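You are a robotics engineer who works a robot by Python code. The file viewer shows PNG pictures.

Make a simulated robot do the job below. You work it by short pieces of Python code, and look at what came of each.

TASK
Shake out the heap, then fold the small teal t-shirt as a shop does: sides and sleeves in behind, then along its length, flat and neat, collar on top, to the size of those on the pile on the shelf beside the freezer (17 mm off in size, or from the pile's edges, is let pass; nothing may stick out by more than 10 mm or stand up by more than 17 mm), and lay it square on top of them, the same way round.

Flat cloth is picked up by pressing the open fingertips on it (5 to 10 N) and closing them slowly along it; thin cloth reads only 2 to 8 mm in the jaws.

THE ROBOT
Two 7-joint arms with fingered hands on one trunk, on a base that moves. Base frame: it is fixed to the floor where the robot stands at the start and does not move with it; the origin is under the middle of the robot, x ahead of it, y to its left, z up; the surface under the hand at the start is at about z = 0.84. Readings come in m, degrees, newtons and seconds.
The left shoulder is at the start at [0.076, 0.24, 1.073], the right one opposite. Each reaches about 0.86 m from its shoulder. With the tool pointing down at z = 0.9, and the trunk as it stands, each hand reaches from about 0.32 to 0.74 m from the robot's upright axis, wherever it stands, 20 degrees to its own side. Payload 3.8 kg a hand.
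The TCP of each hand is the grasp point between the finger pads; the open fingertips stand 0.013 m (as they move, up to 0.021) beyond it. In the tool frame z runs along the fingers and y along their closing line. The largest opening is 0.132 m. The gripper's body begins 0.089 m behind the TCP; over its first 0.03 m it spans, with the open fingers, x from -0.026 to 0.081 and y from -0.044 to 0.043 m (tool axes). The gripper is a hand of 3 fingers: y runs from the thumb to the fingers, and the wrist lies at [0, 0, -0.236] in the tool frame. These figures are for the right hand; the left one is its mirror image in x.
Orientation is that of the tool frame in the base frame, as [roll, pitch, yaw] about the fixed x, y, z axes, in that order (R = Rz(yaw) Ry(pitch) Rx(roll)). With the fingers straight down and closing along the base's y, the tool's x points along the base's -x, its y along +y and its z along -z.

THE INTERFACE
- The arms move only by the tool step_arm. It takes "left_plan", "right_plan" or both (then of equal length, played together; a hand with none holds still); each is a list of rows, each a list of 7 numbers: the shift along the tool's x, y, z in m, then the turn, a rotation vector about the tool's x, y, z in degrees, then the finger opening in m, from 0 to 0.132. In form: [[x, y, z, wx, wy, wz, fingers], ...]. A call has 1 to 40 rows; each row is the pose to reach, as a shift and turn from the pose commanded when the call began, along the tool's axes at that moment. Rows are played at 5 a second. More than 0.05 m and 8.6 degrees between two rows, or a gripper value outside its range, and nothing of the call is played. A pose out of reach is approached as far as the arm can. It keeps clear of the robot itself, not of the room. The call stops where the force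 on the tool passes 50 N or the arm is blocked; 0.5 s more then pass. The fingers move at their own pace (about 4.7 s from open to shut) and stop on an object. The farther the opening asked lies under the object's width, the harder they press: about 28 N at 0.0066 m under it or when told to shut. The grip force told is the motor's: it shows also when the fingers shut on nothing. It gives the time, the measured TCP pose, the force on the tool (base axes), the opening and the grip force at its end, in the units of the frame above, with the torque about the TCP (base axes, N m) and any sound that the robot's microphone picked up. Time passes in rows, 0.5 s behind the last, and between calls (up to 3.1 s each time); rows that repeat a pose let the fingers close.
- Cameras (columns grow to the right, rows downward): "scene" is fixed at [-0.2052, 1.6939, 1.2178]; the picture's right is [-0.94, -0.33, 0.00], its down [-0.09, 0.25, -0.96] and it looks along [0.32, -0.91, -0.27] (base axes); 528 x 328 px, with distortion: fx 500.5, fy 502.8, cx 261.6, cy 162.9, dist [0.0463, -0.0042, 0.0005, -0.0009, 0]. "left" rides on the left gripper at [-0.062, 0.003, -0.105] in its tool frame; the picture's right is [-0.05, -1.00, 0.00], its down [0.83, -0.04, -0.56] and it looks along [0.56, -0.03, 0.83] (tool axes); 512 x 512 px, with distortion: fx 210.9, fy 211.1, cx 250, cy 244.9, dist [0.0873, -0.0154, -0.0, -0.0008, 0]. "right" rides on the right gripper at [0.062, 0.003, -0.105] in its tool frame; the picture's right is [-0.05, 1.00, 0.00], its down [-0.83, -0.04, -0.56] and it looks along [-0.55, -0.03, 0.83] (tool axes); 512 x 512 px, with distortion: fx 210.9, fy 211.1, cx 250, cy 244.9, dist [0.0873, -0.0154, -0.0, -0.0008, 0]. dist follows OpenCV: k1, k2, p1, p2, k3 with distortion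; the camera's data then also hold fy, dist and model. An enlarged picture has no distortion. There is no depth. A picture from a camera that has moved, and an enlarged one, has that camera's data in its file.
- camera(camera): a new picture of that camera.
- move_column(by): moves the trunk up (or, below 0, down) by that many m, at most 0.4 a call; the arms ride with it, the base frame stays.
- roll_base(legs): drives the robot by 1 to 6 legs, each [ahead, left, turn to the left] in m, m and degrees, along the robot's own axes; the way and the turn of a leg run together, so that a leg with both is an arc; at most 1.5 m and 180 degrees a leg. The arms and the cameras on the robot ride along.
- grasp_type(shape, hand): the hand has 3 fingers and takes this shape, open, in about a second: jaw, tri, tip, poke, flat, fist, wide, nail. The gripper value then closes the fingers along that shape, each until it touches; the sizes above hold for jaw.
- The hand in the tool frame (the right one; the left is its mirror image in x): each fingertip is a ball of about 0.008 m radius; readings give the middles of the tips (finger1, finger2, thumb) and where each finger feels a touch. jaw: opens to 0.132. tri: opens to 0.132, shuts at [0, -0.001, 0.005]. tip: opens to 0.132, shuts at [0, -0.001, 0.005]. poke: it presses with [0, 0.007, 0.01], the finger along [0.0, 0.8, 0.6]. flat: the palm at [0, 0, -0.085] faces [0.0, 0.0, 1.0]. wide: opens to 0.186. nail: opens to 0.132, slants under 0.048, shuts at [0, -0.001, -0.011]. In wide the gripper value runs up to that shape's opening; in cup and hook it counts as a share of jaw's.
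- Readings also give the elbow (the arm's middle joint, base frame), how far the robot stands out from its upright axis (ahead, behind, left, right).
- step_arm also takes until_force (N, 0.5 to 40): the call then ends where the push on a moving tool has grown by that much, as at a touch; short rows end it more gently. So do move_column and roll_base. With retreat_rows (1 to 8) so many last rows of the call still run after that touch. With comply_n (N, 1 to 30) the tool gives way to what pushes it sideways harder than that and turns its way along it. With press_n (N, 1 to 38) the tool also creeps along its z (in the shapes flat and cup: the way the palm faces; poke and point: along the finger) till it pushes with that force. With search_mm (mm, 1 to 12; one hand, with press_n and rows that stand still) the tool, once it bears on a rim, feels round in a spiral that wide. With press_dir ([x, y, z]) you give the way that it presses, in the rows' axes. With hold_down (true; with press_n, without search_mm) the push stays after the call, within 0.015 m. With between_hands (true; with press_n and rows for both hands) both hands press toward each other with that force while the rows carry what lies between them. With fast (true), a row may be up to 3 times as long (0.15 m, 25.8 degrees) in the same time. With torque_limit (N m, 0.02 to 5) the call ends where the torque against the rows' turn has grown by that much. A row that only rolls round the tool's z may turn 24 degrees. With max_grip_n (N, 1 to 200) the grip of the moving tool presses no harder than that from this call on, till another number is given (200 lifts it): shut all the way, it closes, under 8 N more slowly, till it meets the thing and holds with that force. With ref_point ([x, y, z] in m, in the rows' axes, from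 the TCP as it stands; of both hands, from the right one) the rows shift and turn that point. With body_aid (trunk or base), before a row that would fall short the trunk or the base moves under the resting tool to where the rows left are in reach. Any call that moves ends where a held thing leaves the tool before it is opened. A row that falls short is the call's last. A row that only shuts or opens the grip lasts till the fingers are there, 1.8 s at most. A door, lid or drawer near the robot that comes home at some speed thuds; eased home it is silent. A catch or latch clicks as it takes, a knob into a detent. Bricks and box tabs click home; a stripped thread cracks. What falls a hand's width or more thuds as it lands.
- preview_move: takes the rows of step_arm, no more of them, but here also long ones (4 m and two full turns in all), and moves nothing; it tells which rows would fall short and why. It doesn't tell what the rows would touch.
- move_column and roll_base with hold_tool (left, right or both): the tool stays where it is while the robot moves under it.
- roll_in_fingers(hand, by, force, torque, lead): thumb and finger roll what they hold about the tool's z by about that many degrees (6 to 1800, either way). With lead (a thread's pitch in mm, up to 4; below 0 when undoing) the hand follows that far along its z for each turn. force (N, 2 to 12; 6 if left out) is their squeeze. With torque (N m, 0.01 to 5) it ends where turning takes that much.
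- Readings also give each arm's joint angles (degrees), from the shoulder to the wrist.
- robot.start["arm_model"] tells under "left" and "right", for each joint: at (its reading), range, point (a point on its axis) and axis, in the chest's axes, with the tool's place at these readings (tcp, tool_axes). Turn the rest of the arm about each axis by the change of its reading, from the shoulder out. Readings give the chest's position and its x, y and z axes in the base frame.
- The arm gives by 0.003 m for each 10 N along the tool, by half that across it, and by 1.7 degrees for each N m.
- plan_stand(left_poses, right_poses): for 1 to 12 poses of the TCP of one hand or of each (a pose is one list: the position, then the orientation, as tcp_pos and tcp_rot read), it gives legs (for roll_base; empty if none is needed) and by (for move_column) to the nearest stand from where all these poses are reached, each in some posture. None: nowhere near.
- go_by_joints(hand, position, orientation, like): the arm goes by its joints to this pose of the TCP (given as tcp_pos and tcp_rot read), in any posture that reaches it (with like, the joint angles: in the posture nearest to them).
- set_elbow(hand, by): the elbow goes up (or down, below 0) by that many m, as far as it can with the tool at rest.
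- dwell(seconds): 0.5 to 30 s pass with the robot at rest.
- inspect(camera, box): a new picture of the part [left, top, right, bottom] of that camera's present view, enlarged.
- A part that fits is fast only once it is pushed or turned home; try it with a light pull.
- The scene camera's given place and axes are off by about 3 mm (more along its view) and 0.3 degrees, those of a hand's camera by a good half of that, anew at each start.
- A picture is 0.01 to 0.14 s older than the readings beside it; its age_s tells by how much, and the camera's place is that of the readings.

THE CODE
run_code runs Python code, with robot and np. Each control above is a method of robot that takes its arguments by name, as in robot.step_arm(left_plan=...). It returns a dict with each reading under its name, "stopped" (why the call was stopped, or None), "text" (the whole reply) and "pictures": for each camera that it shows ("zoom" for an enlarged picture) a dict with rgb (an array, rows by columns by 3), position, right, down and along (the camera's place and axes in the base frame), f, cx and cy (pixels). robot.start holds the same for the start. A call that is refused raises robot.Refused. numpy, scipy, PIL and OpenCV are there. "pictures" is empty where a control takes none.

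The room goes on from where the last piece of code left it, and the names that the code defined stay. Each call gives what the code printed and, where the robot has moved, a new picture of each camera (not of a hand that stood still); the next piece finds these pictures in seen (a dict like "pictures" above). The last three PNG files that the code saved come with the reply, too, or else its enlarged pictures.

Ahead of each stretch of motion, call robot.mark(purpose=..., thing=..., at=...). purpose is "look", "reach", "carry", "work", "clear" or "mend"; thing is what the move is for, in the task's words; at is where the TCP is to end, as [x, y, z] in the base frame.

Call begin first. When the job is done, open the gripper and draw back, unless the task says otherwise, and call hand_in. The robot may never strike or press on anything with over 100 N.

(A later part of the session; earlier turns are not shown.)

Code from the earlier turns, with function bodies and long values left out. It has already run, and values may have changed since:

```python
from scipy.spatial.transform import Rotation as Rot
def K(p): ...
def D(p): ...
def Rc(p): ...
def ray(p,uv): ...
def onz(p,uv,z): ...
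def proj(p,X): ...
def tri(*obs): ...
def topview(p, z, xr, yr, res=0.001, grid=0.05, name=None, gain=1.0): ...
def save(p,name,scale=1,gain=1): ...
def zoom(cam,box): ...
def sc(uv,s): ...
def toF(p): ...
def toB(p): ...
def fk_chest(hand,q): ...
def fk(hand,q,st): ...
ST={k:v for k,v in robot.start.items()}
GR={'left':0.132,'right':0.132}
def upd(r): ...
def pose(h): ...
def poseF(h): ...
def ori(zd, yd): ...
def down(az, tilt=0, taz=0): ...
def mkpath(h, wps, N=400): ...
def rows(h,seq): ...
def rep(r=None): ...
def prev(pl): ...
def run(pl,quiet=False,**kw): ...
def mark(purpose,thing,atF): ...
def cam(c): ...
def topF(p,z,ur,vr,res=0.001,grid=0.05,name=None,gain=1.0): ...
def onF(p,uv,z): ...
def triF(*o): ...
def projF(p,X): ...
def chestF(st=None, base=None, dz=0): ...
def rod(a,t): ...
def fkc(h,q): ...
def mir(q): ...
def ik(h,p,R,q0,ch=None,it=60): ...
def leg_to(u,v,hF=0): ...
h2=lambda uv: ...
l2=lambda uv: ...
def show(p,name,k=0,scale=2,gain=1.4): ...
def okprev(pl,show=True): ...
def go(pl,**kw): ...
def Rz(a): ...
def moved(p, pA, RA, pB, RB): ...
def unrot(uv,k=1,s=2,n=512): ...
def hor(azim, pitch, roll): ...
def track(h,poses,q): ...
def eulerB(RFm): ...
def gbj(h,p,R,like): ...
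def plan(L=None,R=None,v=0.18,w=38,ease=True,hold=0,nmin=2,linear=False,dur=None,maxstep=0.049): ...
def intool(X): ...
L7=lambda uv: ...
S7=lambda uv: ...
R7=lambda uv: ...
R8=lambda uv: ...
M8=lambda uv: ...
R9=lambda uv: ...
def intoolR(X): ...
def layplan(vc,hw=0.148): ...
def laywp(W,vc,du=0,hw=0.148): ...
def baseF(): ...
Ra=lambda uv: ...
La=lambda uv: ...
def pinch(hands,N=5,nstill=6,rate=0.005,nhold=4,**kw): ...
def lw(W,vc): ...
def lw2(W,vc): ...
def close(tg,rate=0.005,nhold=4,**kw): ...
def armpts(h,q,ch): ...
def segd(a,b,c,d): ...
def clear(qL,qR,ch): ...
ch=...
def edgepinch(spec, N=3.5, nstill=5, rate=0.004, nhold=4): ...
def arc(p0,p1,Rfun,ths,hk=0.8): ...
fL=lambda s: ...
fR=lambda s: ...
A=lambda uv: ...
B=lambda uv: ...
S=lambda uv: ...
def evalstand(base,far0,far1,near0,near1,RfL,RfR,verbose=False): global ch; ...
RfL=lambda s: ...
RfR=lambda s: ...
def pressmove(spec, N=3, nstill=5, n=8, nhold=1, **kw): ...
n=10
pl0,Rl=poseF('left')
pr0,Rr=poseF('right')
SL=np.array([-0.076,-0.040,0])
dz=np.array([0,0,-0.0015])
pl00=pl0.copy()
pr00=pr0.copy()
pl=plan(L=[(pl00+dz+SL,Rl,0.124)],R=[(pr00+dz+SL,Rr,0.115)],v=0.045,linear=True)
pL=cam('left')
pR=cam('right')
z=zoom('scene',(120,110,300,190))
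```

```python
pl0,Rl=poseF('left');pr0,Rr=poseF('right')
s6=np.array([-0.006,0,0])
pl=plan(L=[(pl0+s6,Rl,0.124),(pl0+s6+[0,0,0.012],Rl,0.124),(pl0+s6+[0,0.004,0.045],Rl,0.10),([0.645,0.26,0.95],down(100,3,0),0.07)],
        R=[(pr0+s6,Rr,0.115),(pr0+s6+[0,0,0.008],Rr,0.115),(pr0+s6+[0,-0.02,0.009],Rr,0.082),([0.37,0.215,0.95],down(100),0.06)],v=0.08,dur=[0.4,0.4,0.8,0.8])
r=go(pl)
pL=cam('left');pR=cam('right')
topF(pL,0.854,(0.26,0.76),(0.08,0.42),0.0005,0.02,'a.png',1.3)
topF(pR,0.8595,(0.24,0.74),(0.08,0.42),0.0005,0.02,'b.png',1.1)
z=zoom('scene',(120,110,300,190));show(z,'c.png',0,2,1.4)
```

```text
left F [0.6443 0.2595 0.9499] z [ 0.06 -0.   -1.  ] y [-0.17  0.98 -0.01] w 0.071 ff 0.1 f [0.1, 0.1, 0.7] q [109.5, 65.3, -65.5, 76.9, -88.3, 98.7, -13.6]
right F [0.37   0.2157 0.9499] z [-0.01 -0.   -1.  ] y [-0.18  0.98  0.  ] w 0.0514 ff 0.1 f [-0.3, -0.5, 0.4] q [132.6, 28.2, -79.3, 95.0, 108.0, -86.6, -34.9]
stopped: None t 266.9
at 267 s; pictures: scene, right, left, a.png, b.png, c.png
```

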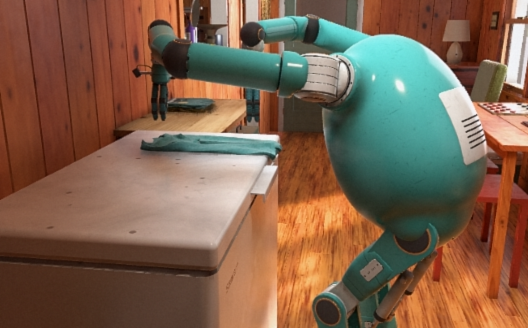

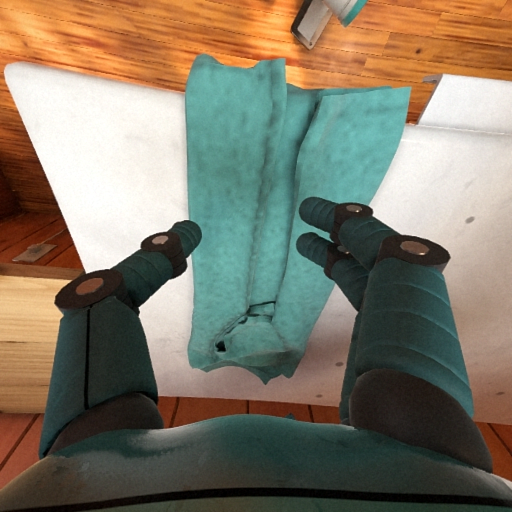

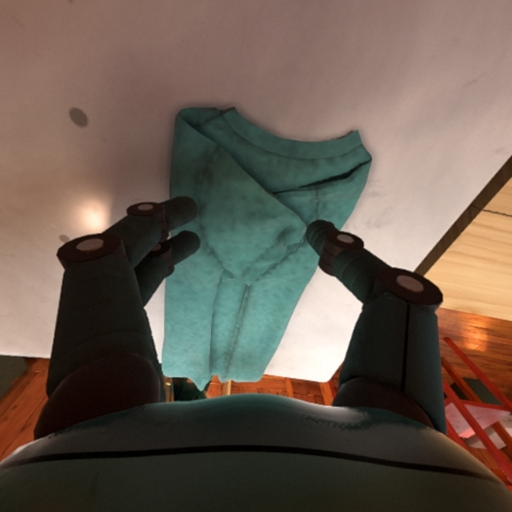

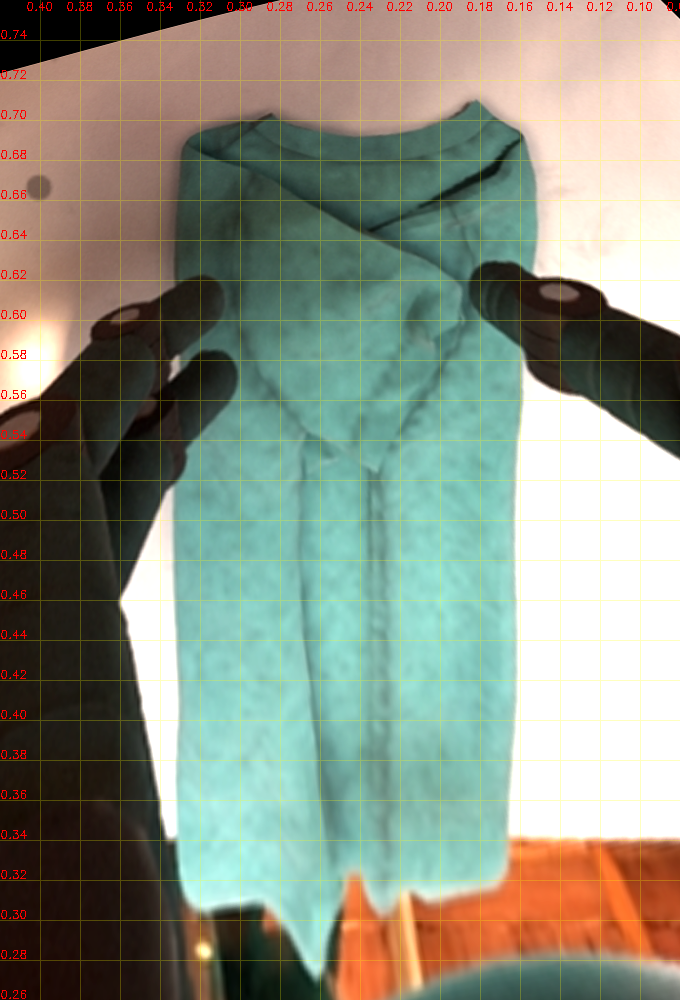

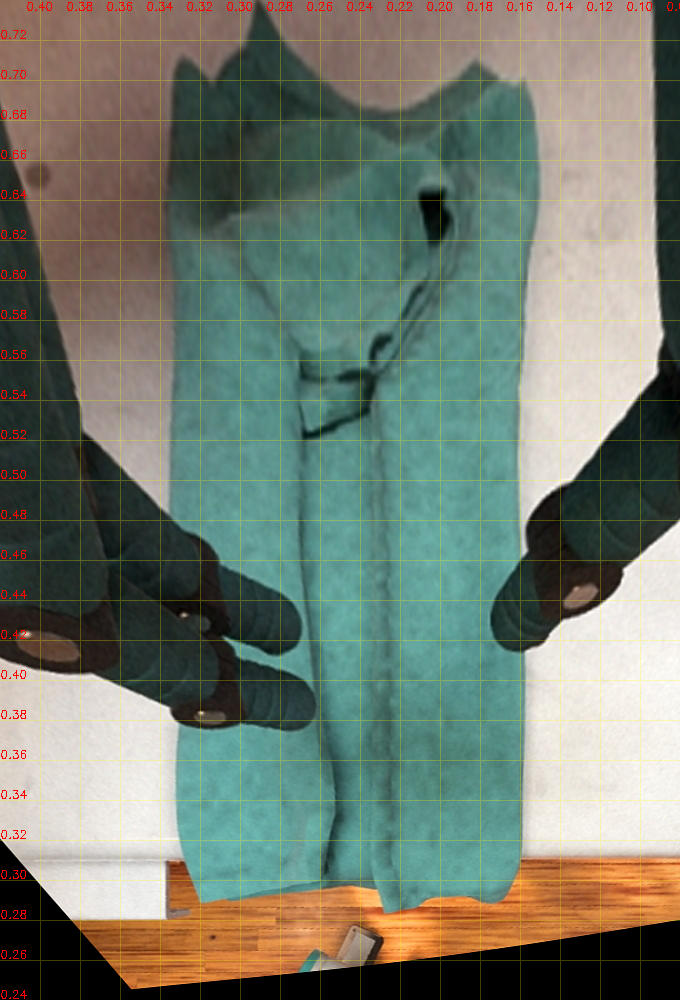

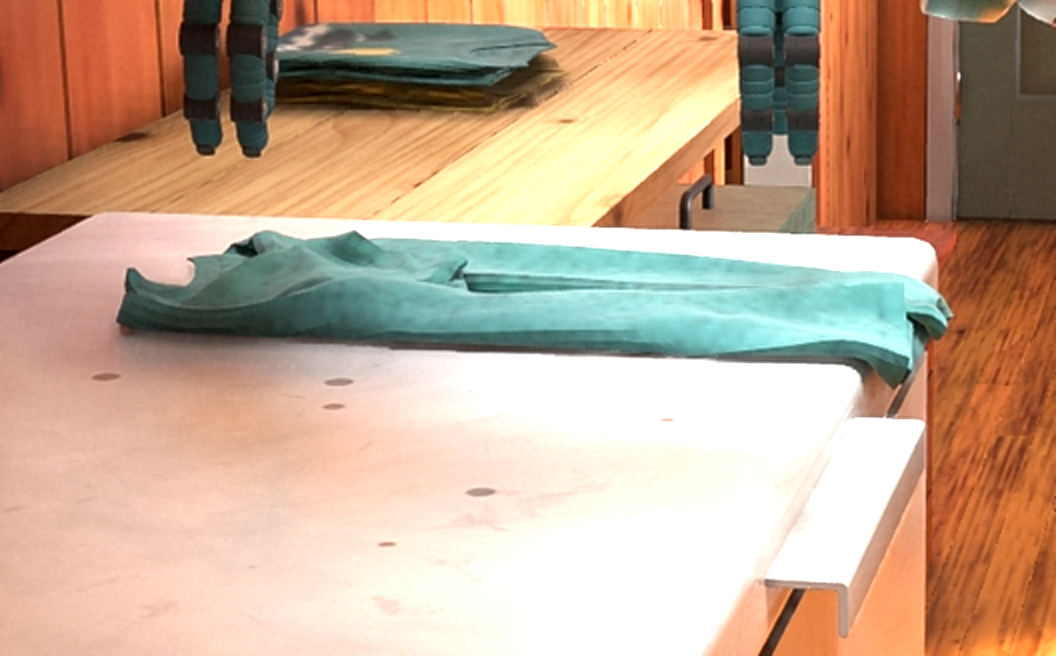

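```python
z1=zoom('left',(160,90,380,310));show(z1,'a.png',0,2,1.5)
z2=zoom('right',(180,280,320,420));show(z2,'b.png',2,2,1.8)
z3=zoom('scene',(132,122,220,166));show(z3,'c.png',0,2,1.6)
```

```text
at 267 s; pictures: a.png, b.png, c.png
```

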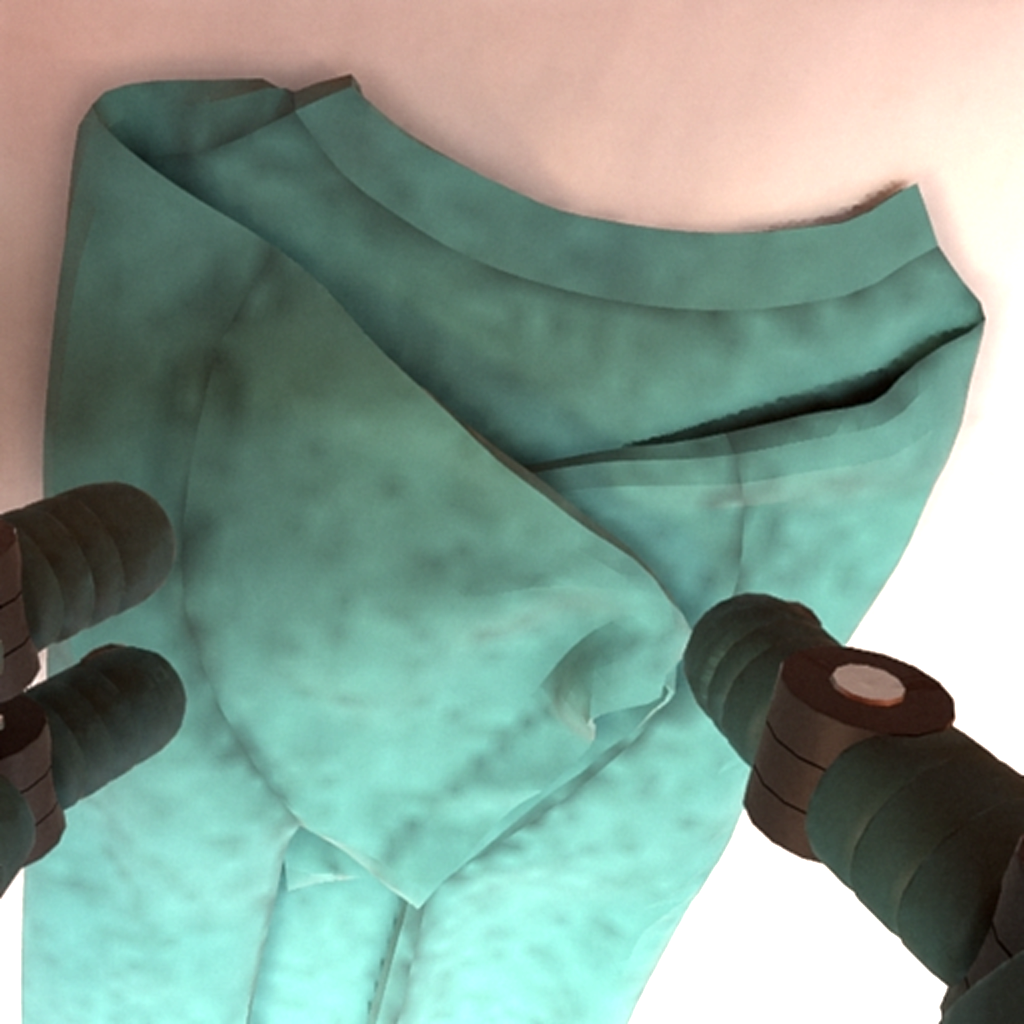

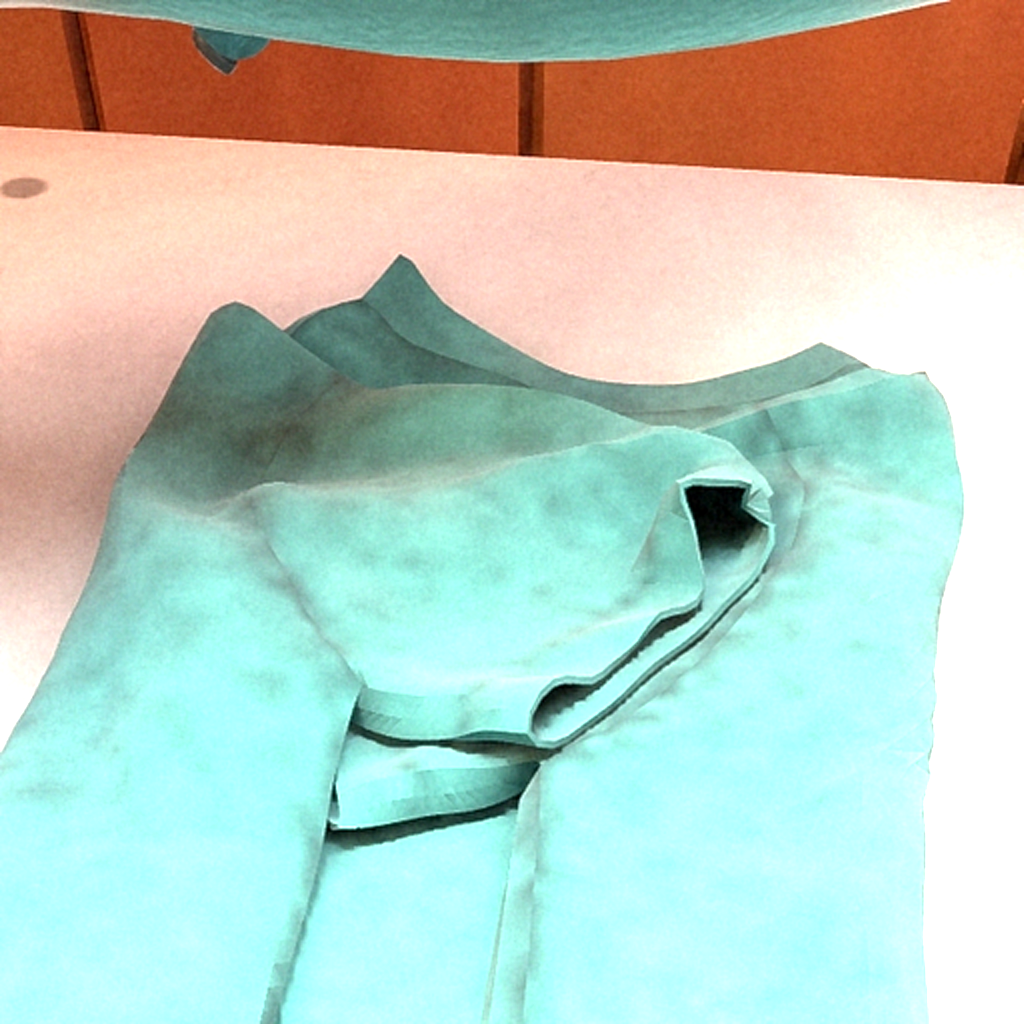

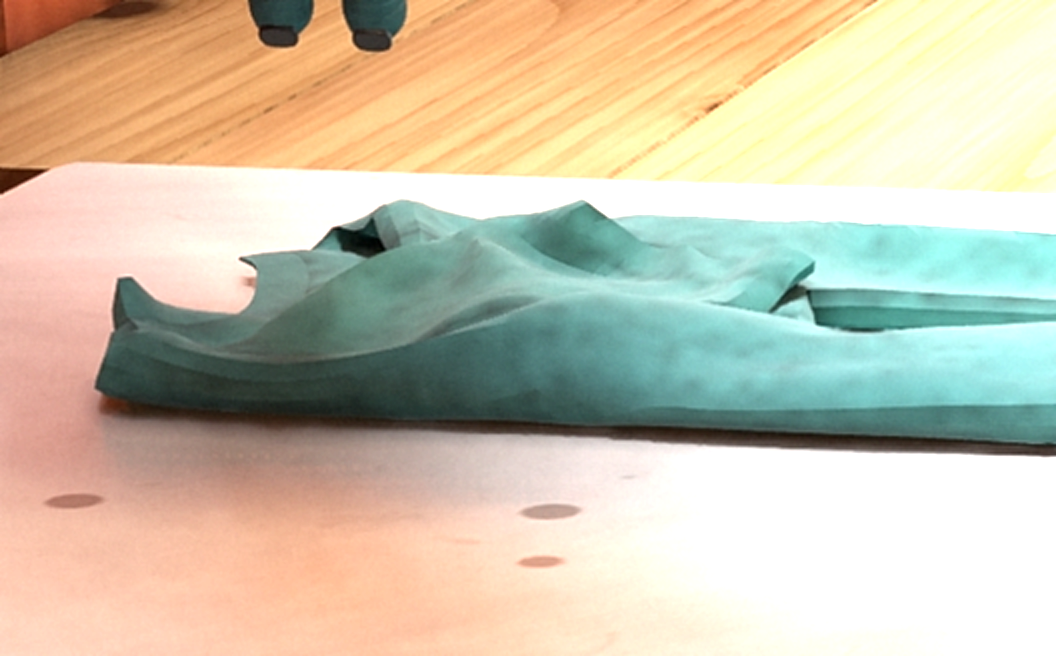

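```python
def seq2(base,items,qL,qR,dz=0):
    global ch
    ch=chestF(base=base,dz=dz)
    for (u,z,tilt) in items:
        R=down(180,tilt,0)
        qL,e1,r1,el1=ik('left',[u,vL_,z],R,qL,ch);qR,e2,r2,el2=ik('right',[u,vR_,z],R,qR,ch)
        print(base[0],(u,z,tilt),qL.round(0),round(e1,3),round(r1,1),qR.round(0),round(e2,3),round(r2,1),'cl',round(clear(qL,qR,ch),3),el1.round(2))
    return qL,qR
vL_,vR_=0.308,0.170
qL=np.array(ST['left_joint angles']);qR=np.array(ST['right_joint angles'])
qL,qR=seq2((-0.013,0.24,0),[(0.62,0.95,5),(0.69,0.88,8),(0.70,0.862,8),(0.70,0.862,4),(0.62,0.96,20),(0.53,1.05,35),(0.48,1.06,45)],qL,qR)
qL,qR=seq2((-0.15,0.24,0),[(0.48,1.06,45)],qL,qR)
qL,qR=seq2((-0.30,0.24,0),[(0.48,1.06,45),(0.43,1.04,50),(0.36,0.97,58),(0.29,0.88,65),(0.24,0.88,65),(0.26,0.83,70),(0.305,0.85,70),(0.305,0.86,80),(0.42,1.0,60),(0.48,1.1,45)],qL,qR)
```

```text
-0.013 (0.62, 0.95, 5) [127.  40. -86.  63. -77.  87.  49.] 0.0 0.0 [ 126.   41.  -86.   64.  102.  -88. -131.] 0.0 0.0 cl 0.138 [0.38 0.51 1.17]
-0.013 (0.69, 0.88, 8) [121.  27. -89.  36. -80.  81.  34.] 0.0 0.0 [ 119.   28.  -84.   37.   95.  -82. -145.] 0.0 0.0 cl 0.138 [0.39 0.45 1.12]
-0.013 (0.7, 0.862, 8) [119.  22. -88.  26. -81.  80.  29.] 0.0 0.0 [ 117.   23.  -81.   28.   92.  -82. -150.] 0.0 0.0 cl 0.138 [0.39 0.43 1.1 ]
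-0.013 (0.7, 0.862, 4) [120.  15. -92.  11. -74.  84.  21.] 0.006 1.0 [ 119.   16.  -85.   11.   99.  -85. -159.] 0.006 0.8 cl 0.141 [0.39 0.39 1.1 ]
-0.013 (0.62, 0.96, 20) [128.  48. -88.  83. -90.  77.  64.] 0.0 0.0 [ 121.   48.  -77.   84.   84.  -84. -117.] 0.0 0.0 cl 0.138 [0.37 0.56 1.19]
-0.013 (0.53, 1.05, 35) [137.  59. -82. 113. -98.  85.  86.] 0.0 0.0 [133.  59. -77. 114.  80. -88. -95.] 0.0 0.0 cl 0.138 [0.33 0.6  1.24]
-0.013 (0.48, 1.06, 45) [ 140.   60.  -81.  129. -106.   89.  101.] 0.0 0.0 [139.  61. -80. 130.  74. -90. -80.] 0.0 0.0 cl 0.138 [0.32 0.61 1.25]
-0.15 (0.48, 1.06, 45) [ 133.   56.  -83.  103. -112.   79.   80.] 0.0 0.0 [ 132.   56.  -81.  103.   68.  -80. -100.] 0.0 0.0 cl 0.138 [0.21 0.59 1.22]
-0.3 (0.48, 1.06, 45) [ 129.   40.  -83.   59. -109.   66.   54.] 0.0 0.0 [ 127.   40.  -80.   60.   69.  -68. -127.] 0.0 0.0 cl 0.138 [0.09 0.51 1.19]
-0.3 (0.43, 1.04, 50) [ 128.   49.  -86.   84. -119.   68.   72.] 0.0 0.0 [ 124.   49.  -80.   84.   58.  -71. -110.] 0.0 0.0 cl 0.138 [0.08 0.56 1.19]
-0.3 (0.36, 0.97, 58) [ 124.   53.  -94.  109. -140.   73.   99.] 0.0 0.0 [117.  54. -84. 109.  37. -77. -87.] 0.0 0.0 cl 0.138 [0.08 0.59 1.17]
-0.3 (0.29, 0.88, 65) [ 119.   47. -107.  122. -161.   86.  121.] 0.0 0.0 [106.  50. -92. 123.  14. -90. -71.] 0.0 0.0 cl 0.138 [0.09 0.56 1.13]
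-0.3 (0.24, 0.88, 65) [ 126.   43. -115.  130. -158.   93.  133.] 0.0 0.0 [ 112.   48. -101.  131.   16.  -97.  -61.] 0.0 0.0 cl 0.138 [0.1  0.53 1.16]
-0.3 (0.26, 0.83, 70) [ 127.   31. -130.  122. -163.   92.  147.] 0.0 0.0 [ 97.  45. -97. 123.  -1. -97. -67.] 0.0 0.0 cl 0.138 [0.1  0.48 1.15]
-0.3 (0.305, 0.85, 70) [ 129.   36. -127.  116. -163.   84.  142.] 0.0 0.0 [ 94.  47. -87. 117.   0. -89. -75.] 0.0 0.0 cl 0.138 [0.1  0.5  1.16]
-0.3 (0.305, 0.86, 80) [ 134.   24. -140.  114. -163.   91.  157.] 0.0 0.0 [ 87.  45. -84. 116. -16. -91. -78.] 0.0 0.0 cl 0.138 [0.1  0.43 1.17]
-0.3 (0.42, 1.0, 60) [ 132.   50. -102.   95. -135.   61.   96.] 0.0 0.0 [ 108.   48.  -68.   96.   33.  -76. -104.] 0.0 0.0 cl 0.138 [0.08 0.56 1.2 ]
-0.3 (0.48, 1.1, 45) [ 133.   38.  -83.   54. -105.   69.   49.] 0.0 0.0 [ 127.   38.  -68.   55.   64.  -75. -133.] 0.0 0.0 cl 0.138 [0.09 0.5  1.21]
at 267 s; pictures: none, as the robot has not moved
```

```python
mark('reach','shoulders of the t-shirt',[0.69,0.308,0.90])
lg=leg_to(-0.015,0.24,0);print(lg)
r=upd(robot.roll_base(legs=[lg],hold_tool='both'));rep(r);print(baseF())
GR['right']=0.052
pl=plan(L=[([0.688,0.308,0.915],down(180,7,0),0.033)],R=[([0.688,0.170,0.92],down(180,7,0),0.033)],v=0.17,w=38,hold=1)
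if okprev(pl): r=run(pl)
pL=cam('left');pR=cam('right')
topF(pL,0.854,(0.50,0.76),(0.10,0.40),0.0003,0.02,'a.png',1.3)
topF(pR,0.8595,(0.50,0.76),(0.10,0.40),0.0003,0.02,'b.png',1.3)
```

```text
[0.027191381413586013, -0.07795369935719043, 29.5]
left F [0.6461 0.2661 0.9491] z [ 0.05  0.   -1.  ] y [-0.18  0.98 -0.01] w 0.0696 ff 0.1 f [-0.1, -0.1, 1.0] q [123.2, 23.2, -69.2, 36.3, -92.4, 97.3, -40.1]
right F [0.3719 0.2198 0.9493] z [-0.   -0.01 -1.  ] y [-0.19  0.98 -0.01] w 0.0592 ff 0.1 f [-0.5, -0.6, 0.6] q [132.5, 50.7, -82.3, 116.7, 110.3, -83.4, -7.1]
stopped: None t 272.1
[-0.0125  0.2449  0.5   ]
14 rows: ['every row is in reach']
left F [0.688  0.3077 0.9154] z [ 0.12  0.   -0.99] y [-0.99 -0.   -0.12] w 0.0322 ff 0.1 f [-0.2, -0.3, 0.6] q [120.1, 24.0, -70.3, 30.3, -95.5, 90.4, 31.8]
right F [0.6877 0.1696 0.9201] z [ 0.12 -0.   -0.99] y [-0.99  0.   -0.12] w 0.034 ff 0.0 f [0.0, -0.4, 0.1] q [122.5, 29.0, -81.7, 36.0, 95.5, -87.2, -146.1]
stopped: None t 275.4
at 275 s; pictures: scene, right, left, a.png, b.png
```

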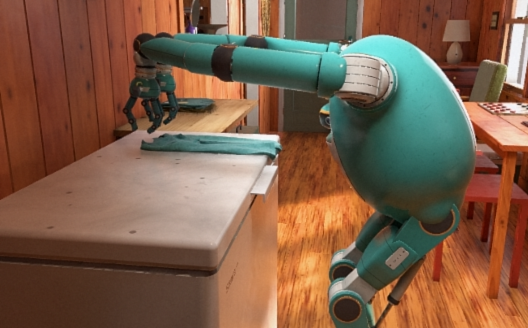

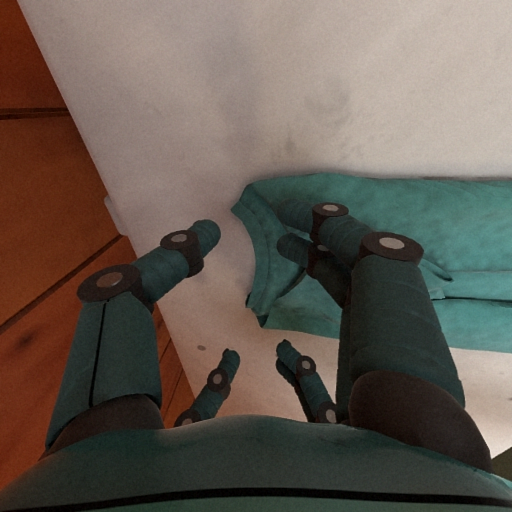

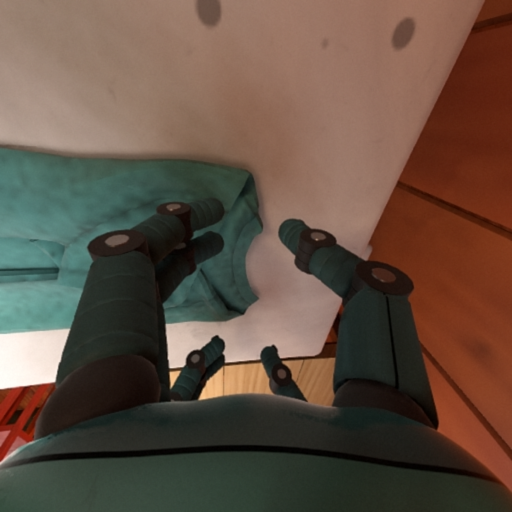

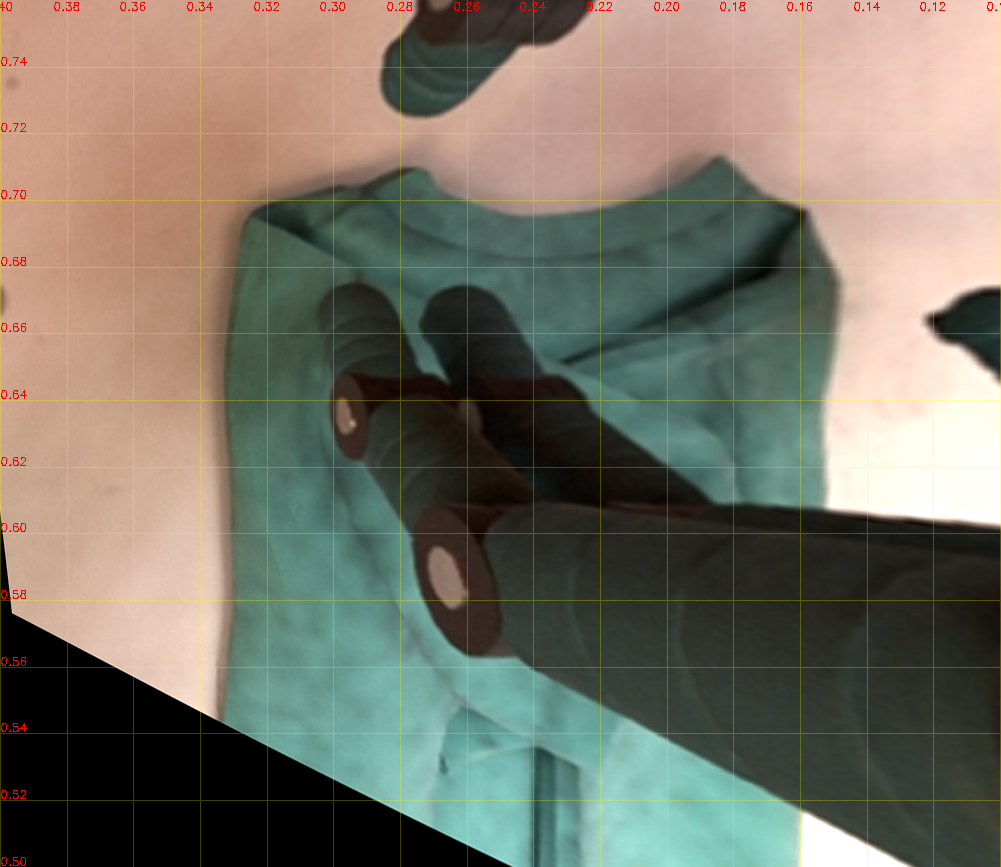

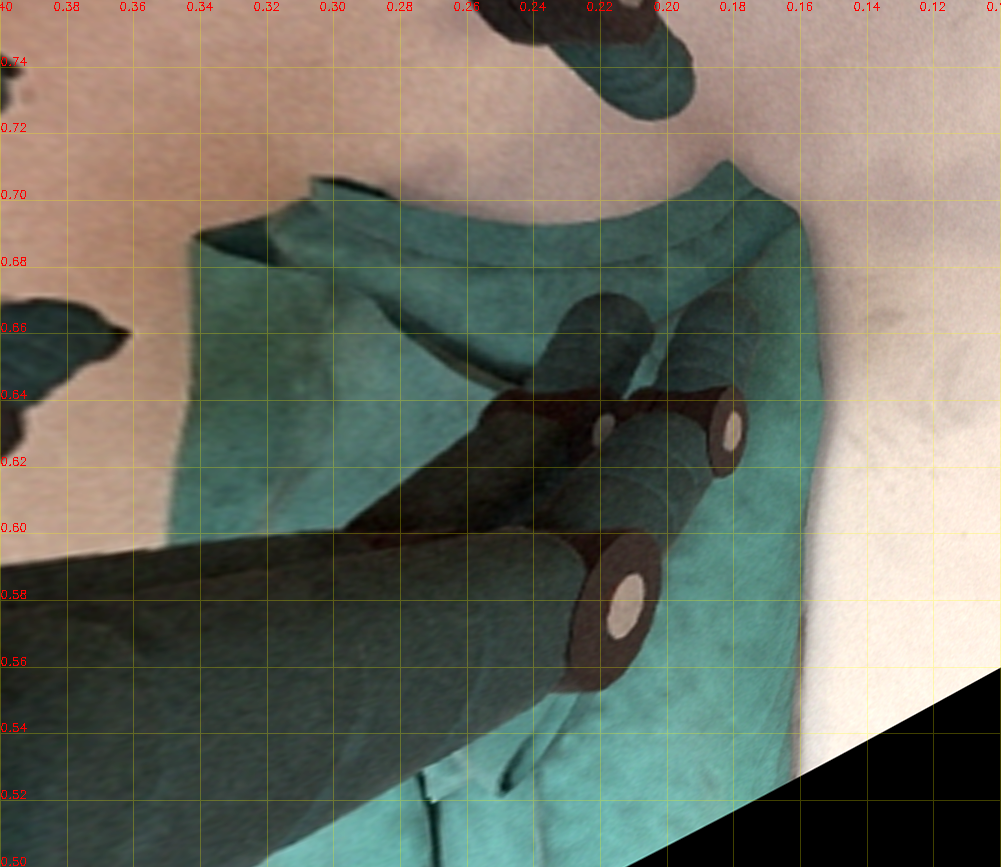

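```python
for tl,u in[(-5,0.70),(0,0.70),(0,0.68),(3,0.69)]:
    pl=plan(L=[([u,0.308,0.862],down(180,tl,0),0.033)],R=[([u,0.170,0.867],down(180,tl,0),0.033)])
    r_=robot.preview_move(**{h+'_plan':rows(h,s_) for h,s_ in pl.items()})
    print(tl,u,[x for x in r_['text'].split('\n') if 'fingertips at' not in x])
print(ST['chest position'],ST['chest axes'],ST['trunk travel left (down, up)'])
print(robot.start['chest position'],robot.start['chest axes'],robot.start['trunk travel left (down, up)'])
```

```text
-5 0.7 ['left hand would fall short: row 2, 3, 4 (row 2: the arm is stretched; short by 0.017 m and 4.0 degrees; no clear posture reaches the last pose from here; it does with the base 0.1 m ahead and 0.0 to the left; it does with the tool turned by [5.0, -30.0, 0.0] degrees about the base axes; with body_aid the robot looks for a place from which the rows are in reach)', 'right hand would fall short: row 2, 3, 4 (row 2: the arm is stretched; short by 0.013 m and 3.0 degrees; no clear posture reaches the last pose from here; it does with the base 0.1 m ahead and 0.0 to the left; it does with the tool turned by [5.0, -30.0, 0.0] degrees about the base axes; with body_aid the robot looks for a place from which the rows are in reach)']
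0 0.7 ['left hand would fall short: row 2, 3, 4 (row 2: the arm is stretched; short by 0.011 m and 1.0 degrees; no clear posture reaches the last pose from here; it does with the base 0.1 m ahead and 0.0 to the left; it does with the tool turned by [5.0, -30.0, 0.0] degrees about the base axes; with body_aid the robot looks for a place from which the rows are in reach)', 'right hand would fall short: row 2, 3, 4 (row 2: the arm is stretched; short by 0.005 m and 1.0 degrees; no clear posture reaches the last pose from here; it does with the base 0.1 m ahead and 0.0 to the left; it does with the tool turned by [5.0, -30.0, 0.0] degrees about the base axes; with body_aid the robot looks for a place from which the rows are in reach)']
0 0.68 ['left hand would fall short: row 3, 4 (row 3: the arm is stretched; short by 0.01 m and 1.0 degrees; the last pose is in reach with the trunk moved by -0.05 m; with body_aid the robot looks for a place from which the rows are in reach)', 'right hand would fall short: row 4 (row 4: the arm is stretched; short by 0.005 m and 1.0 degrees; the last pose is in reach with the trunk moved by -0.05 m; with body_aid the robot looks for a place from which the rows are in reach)']
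3 0.69 ['left hand would fall short: row 3, 4 (row 3: the arm is stretched; short by 0.009 m and 1.0 degrees; the last pose is in reach with the trunk moved by -0.05 m; with body_aid the robot looks for a place from which the rows are in reach)']
[-0.0168, 0.2435, 1.0801] [[0.8818, 0.167, -0.441], [-0.186, 0.9826, 0.0003], [0.4334, 0.0818, 0.8975]] [-0.381, 0.1]
[0.0391, 0.0001, 1.0821] [[0.899, 0.0, -0.438], [0.0, 1.0, 0.0], [0.438, 0.0, 0.899]] [-0.382, 0.099]
at 275 s; pictures: scene
```

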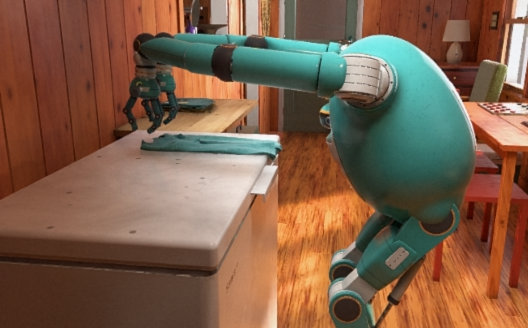

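```python
def cornerR(side,phi,t,s):
    # side=+1 left, -1 right; thumb lies outward at azimuth side*phi; t: lean about closing line (tips point inward/forward); s: thumb lowered
    az=180+side*phi
    R=down(az,t,side*(phi-90))
    R=Rot.from_rotvec(R[:,0]*np.radians(s)).as_matrix()@R
    if R[2,1]*np.sign(s)<0: R=Rot.from_rotvec(-R[:,0]*2*np.radians(s)).as_matrix()@R
    return R
for phi,t,s in[(40,12,8),(45,14,9),(45,18,9),(50,14,9),(55,14,8)]:
    RL=cornerR(1,phi,t,s);RR=cornerR(-1,phi,t,s)
    tips=np.array([[0.012,0.0245,0.005],[-0.012,0.0245,0.005],[0,-0.0245,0.004]])
    print(phi,t,s,(tips@RL.T).round(4).tolist(),RL[:,2].round(2))
    pl=plan(L=[([0.693,0.323,0.862],RL,0.033)],R=[([0.694,0.161,0.867],RR,0.033)])
    r_=robot.preview_move(**{h+'_plan':rows(h,s_) for h,s_ in pl.items()})
    print('   ',[x[:210] for x in r_['text'].split('\n') if 'fingertips at' not in x])
```

```text
40 12 8 [[-0.0114, -0.0253, 0.001], [-0.0265, -0.0073, -0.004], [0.0191, 0.0141, -0.0072]] [ 0.03 -0.25 -0.97]
    ['every row is in reach']
45 14 9 [[-0.0092, -0.0261, 0.0018], [-0.0257, -0.0096, -0.004], [0.018, 0.0153, -0.0076]] [ 0.06 -0.28 -0.96]
    ['every row is in reach']
45 18 9 [[-0.0094, -0.026, 0.0027], [-0.0255, -0.0098, -0.0048], [0.0184, 0.015, -0.0074]] [ 0.11 -0.33 -0.94]
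    ['every row is in reach']
50 14 9 [[-0.0069, -0.0268, 0.0018], [-0.0248, -0.0118, -0.004], [0.0166, 0.0168, -0.0076]] [ 0.08 -0.27 -0.96]
    ['every row is in reach']
55 14 8 [[-0.0045, -0.0273, 0.0014], [-0.0235, -0.014, -0.0044], [0.0151, 0.0184, -0.0072]] [ 0.12 -0.25 -0.96]
    ['every row is in reach']
at 275 s; pictures: scene
```

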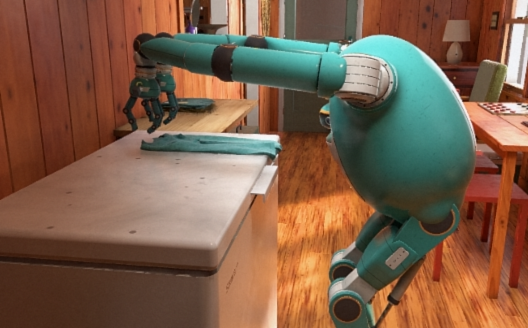

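```python
for phi,t,s in[(40,10,9),(40,11,9),(40,12,8)]:
    RL=cornerR(1,phi,t,s);RR=cornerR(-1,phi,t,s)
    pl=plan(L=[([0.693,0.323,0.862],RL,0.033)],R=[([0.694,0.161,0.867],RR,0.033)])
    if okprev(pl,False): print(phi,t,s);break
mark('reach','shoulder corners of the t-shirt',[0.693,0.323,0.866])
pl=plan(L=[([0.692,0.322,0.895],RL,0.033),([0.693,0.323,0.872],RL,0.033)],R=[([0.693,0.162,0.90],RR,0.033),([0.694,0.161,0.877],RR,0.033)],v=0.08,hold=1)
r=go(pl)
pL=cam('left');pR=cam('right')
z1=zoom('left',(130,110,390,370));show(z1,'a.png',0,2,1.7)
z2=zoom('right',(120,110,380,370));show(z2,'b.png',0,2,1.7)
z3=zoom('scene',(120,112,208,166));show(z3,'c.png',0,2,1.8)
```

```text
8 rows: ['left hand would fall short: row 4, 5, 6, 7, 8 (row 4: the arm is stretched; short by 0.005 m and 4.0 degrees; the last pose is in reach with the trunk moved by -0.05 m; with body_aid the robot looks for a place from which the rows are in reach)', 'right hand would fall short: row 5, 6, 7, 8 (row 5: the arm is stretched; short by 0.004 m and 3.0 degrees; the last pose is in reach with the trunk moved by -0.05 m; with body_aid the robot looks for a place from which the rows are in reach)']
8 rows: ['left hand would fall short: row 5, 6, 7, 8 (row 5: the arm is stretched; short by 0.009 m and 7.0 degrees; the last pose is in reach with the trunk moved by -0.05 m; with body_aid the robot looks for a place from which the rows are in reach)', 'right hand would fall short: row 7, 8 (row 7: the arm is stretched; short by 0.007 m and 5.0 degrees; the last pose is in reach with the trunk moved by -0.05 m; with body_aid the robot looks for a place from which the rows are in reach)']
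40 12 8
left F [0.6927 0.3229 0.8711] z [ 0.03 -0.25 -0.97] y [-0.78 -0.61  0.13] w 0.0326 ff 0.1 f [-0.3, -0.2, 0.9] q [114.4, 23.5, -61.2, 18.0, -89.9, 87.2, 57.2]
right F [0.6939 0.1615 0.8768] z [ 0.02  0.25 -0.97] y [-0.78  0.61  0.14] w 0.034 ff 0.0 f [-0.4, -0.6, 0.4] q [116.2, 26.6, -74.9, 20.8, 103.8, -85.3, -121.7]
stopped: None t 277.7
at 278 s; pictures: scene, right, left, a.png, b.png, c.png
```

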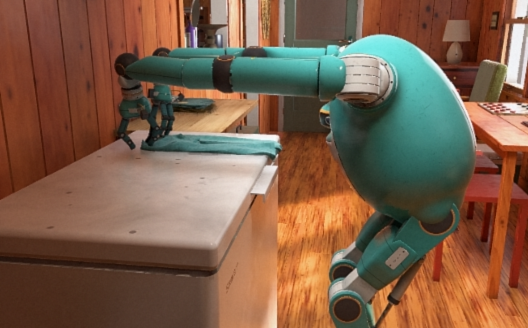

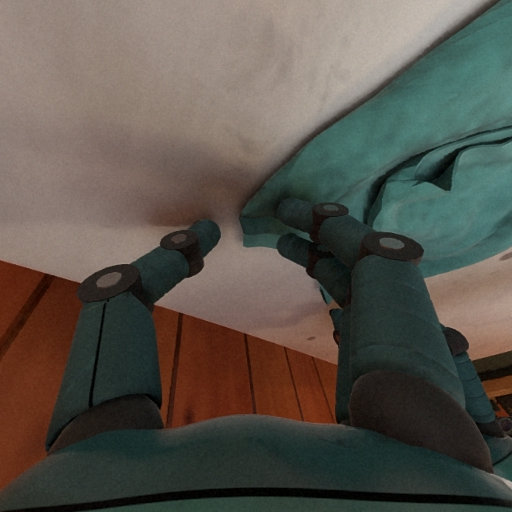

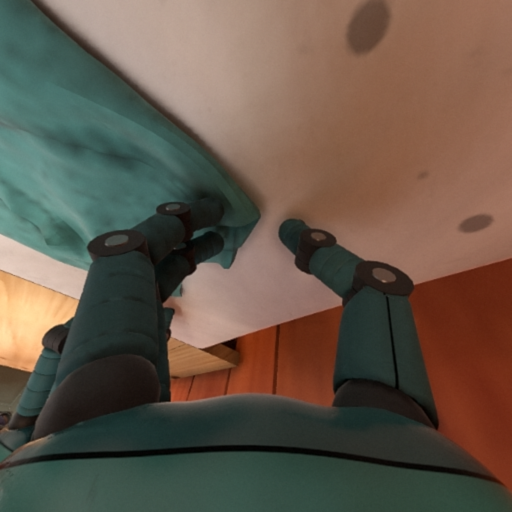

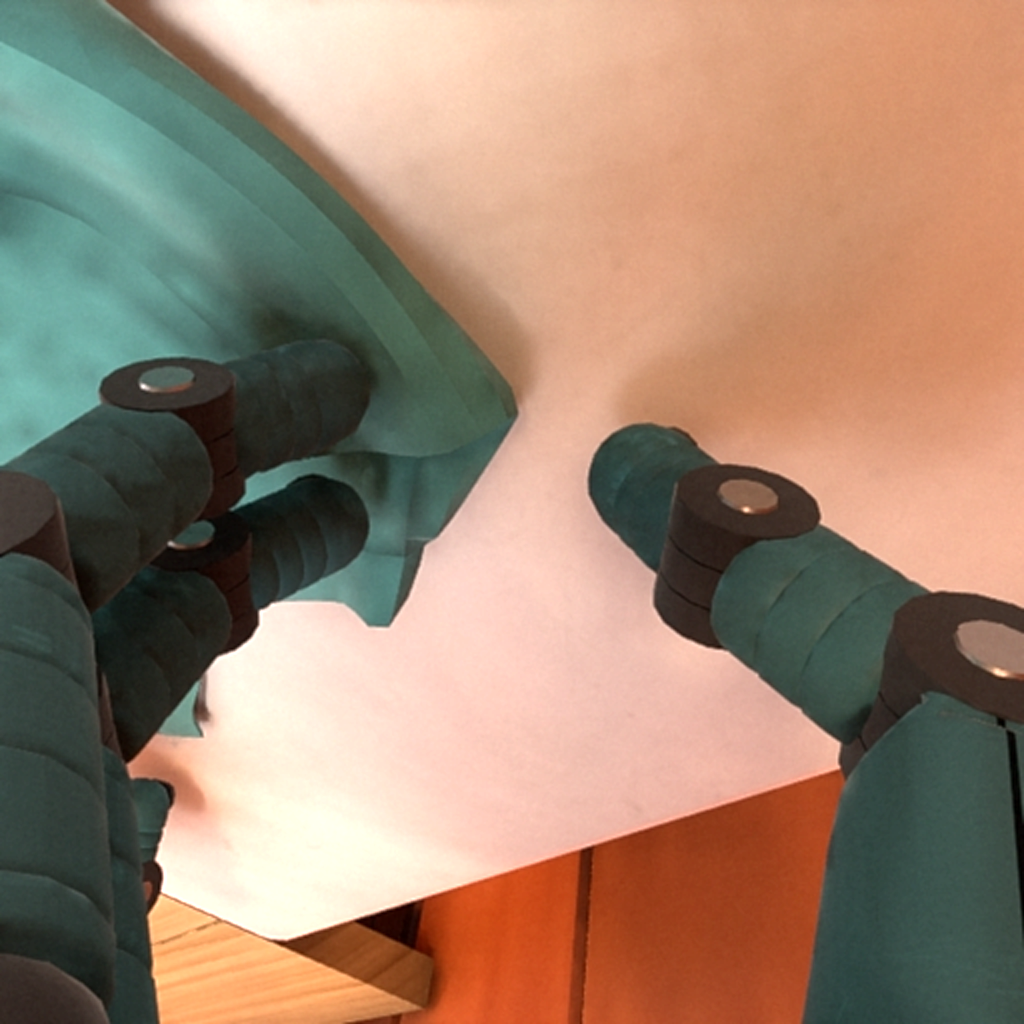

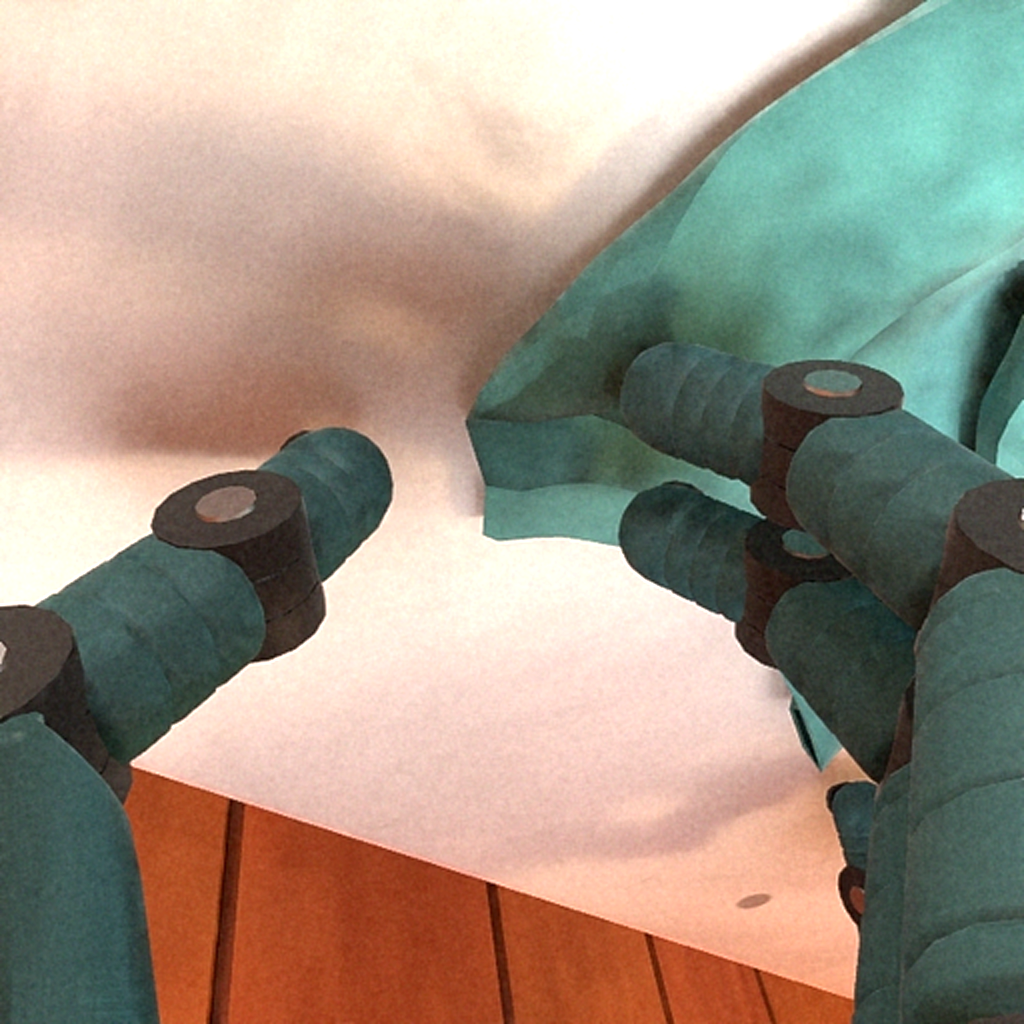

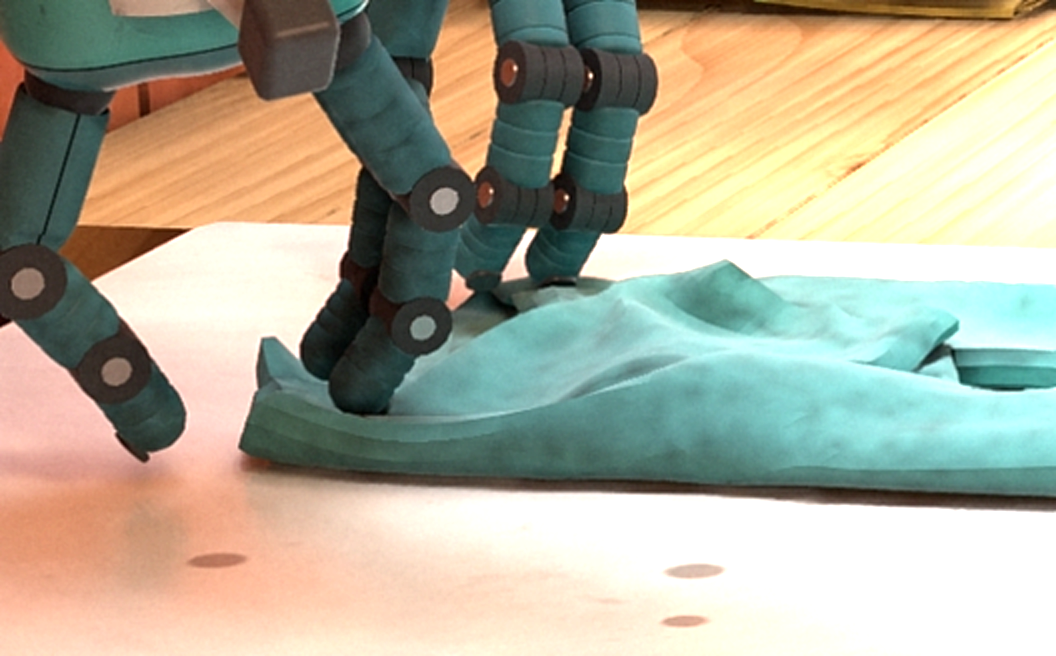

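```python
pl=plan(L=[([0.6925,0.3228,0.8655],None,None)],R=[([0.6937,0.1612,0.871],None,None)],v=0.05)
r=run(pl,quiet=True)
r=edgepinch({'left':[-0.0107,-0.009,0],'right':[-0.0107,0.009,0]},N=5)
pL=cam('left');pR=cam('right')
z1=zoom('left',(130,110,390,370));show(z1,'a.png',0,2,1.7)
z2=zoom('right',(120,110,380,370));show(z2,'b.png',0,2,1.7)
z3=zoom('scene',(120,112,208,166));show(z3,'c.png',0,2,1.8)
```

```text
left F [0.6815 0.3131 0.864 ] z [ 0.03 -0.25 -0.97] y [-0.78 -0.61  0.13] w 0.0044 ff 28.6 f [0.1, 0.6, 5.4] q [111.1, 27.9, -61.2, 31.1, -90.0, 86.3, 64.8]
right F [0.6832 0.1709 0.8696] z [ 0.03  0.24 -0.97] y [-0.78  0.61  0.13] w 0.0041 ff 28.2 f [1.2, -1.2, 6.1] q [114.3, 31.0, -74.6, 32.7, 102.8, -83.1, -114.7]
stopped: None t 283.3
at 283 s; pictures: scene, right, left, a.png, b.png, c.png
```

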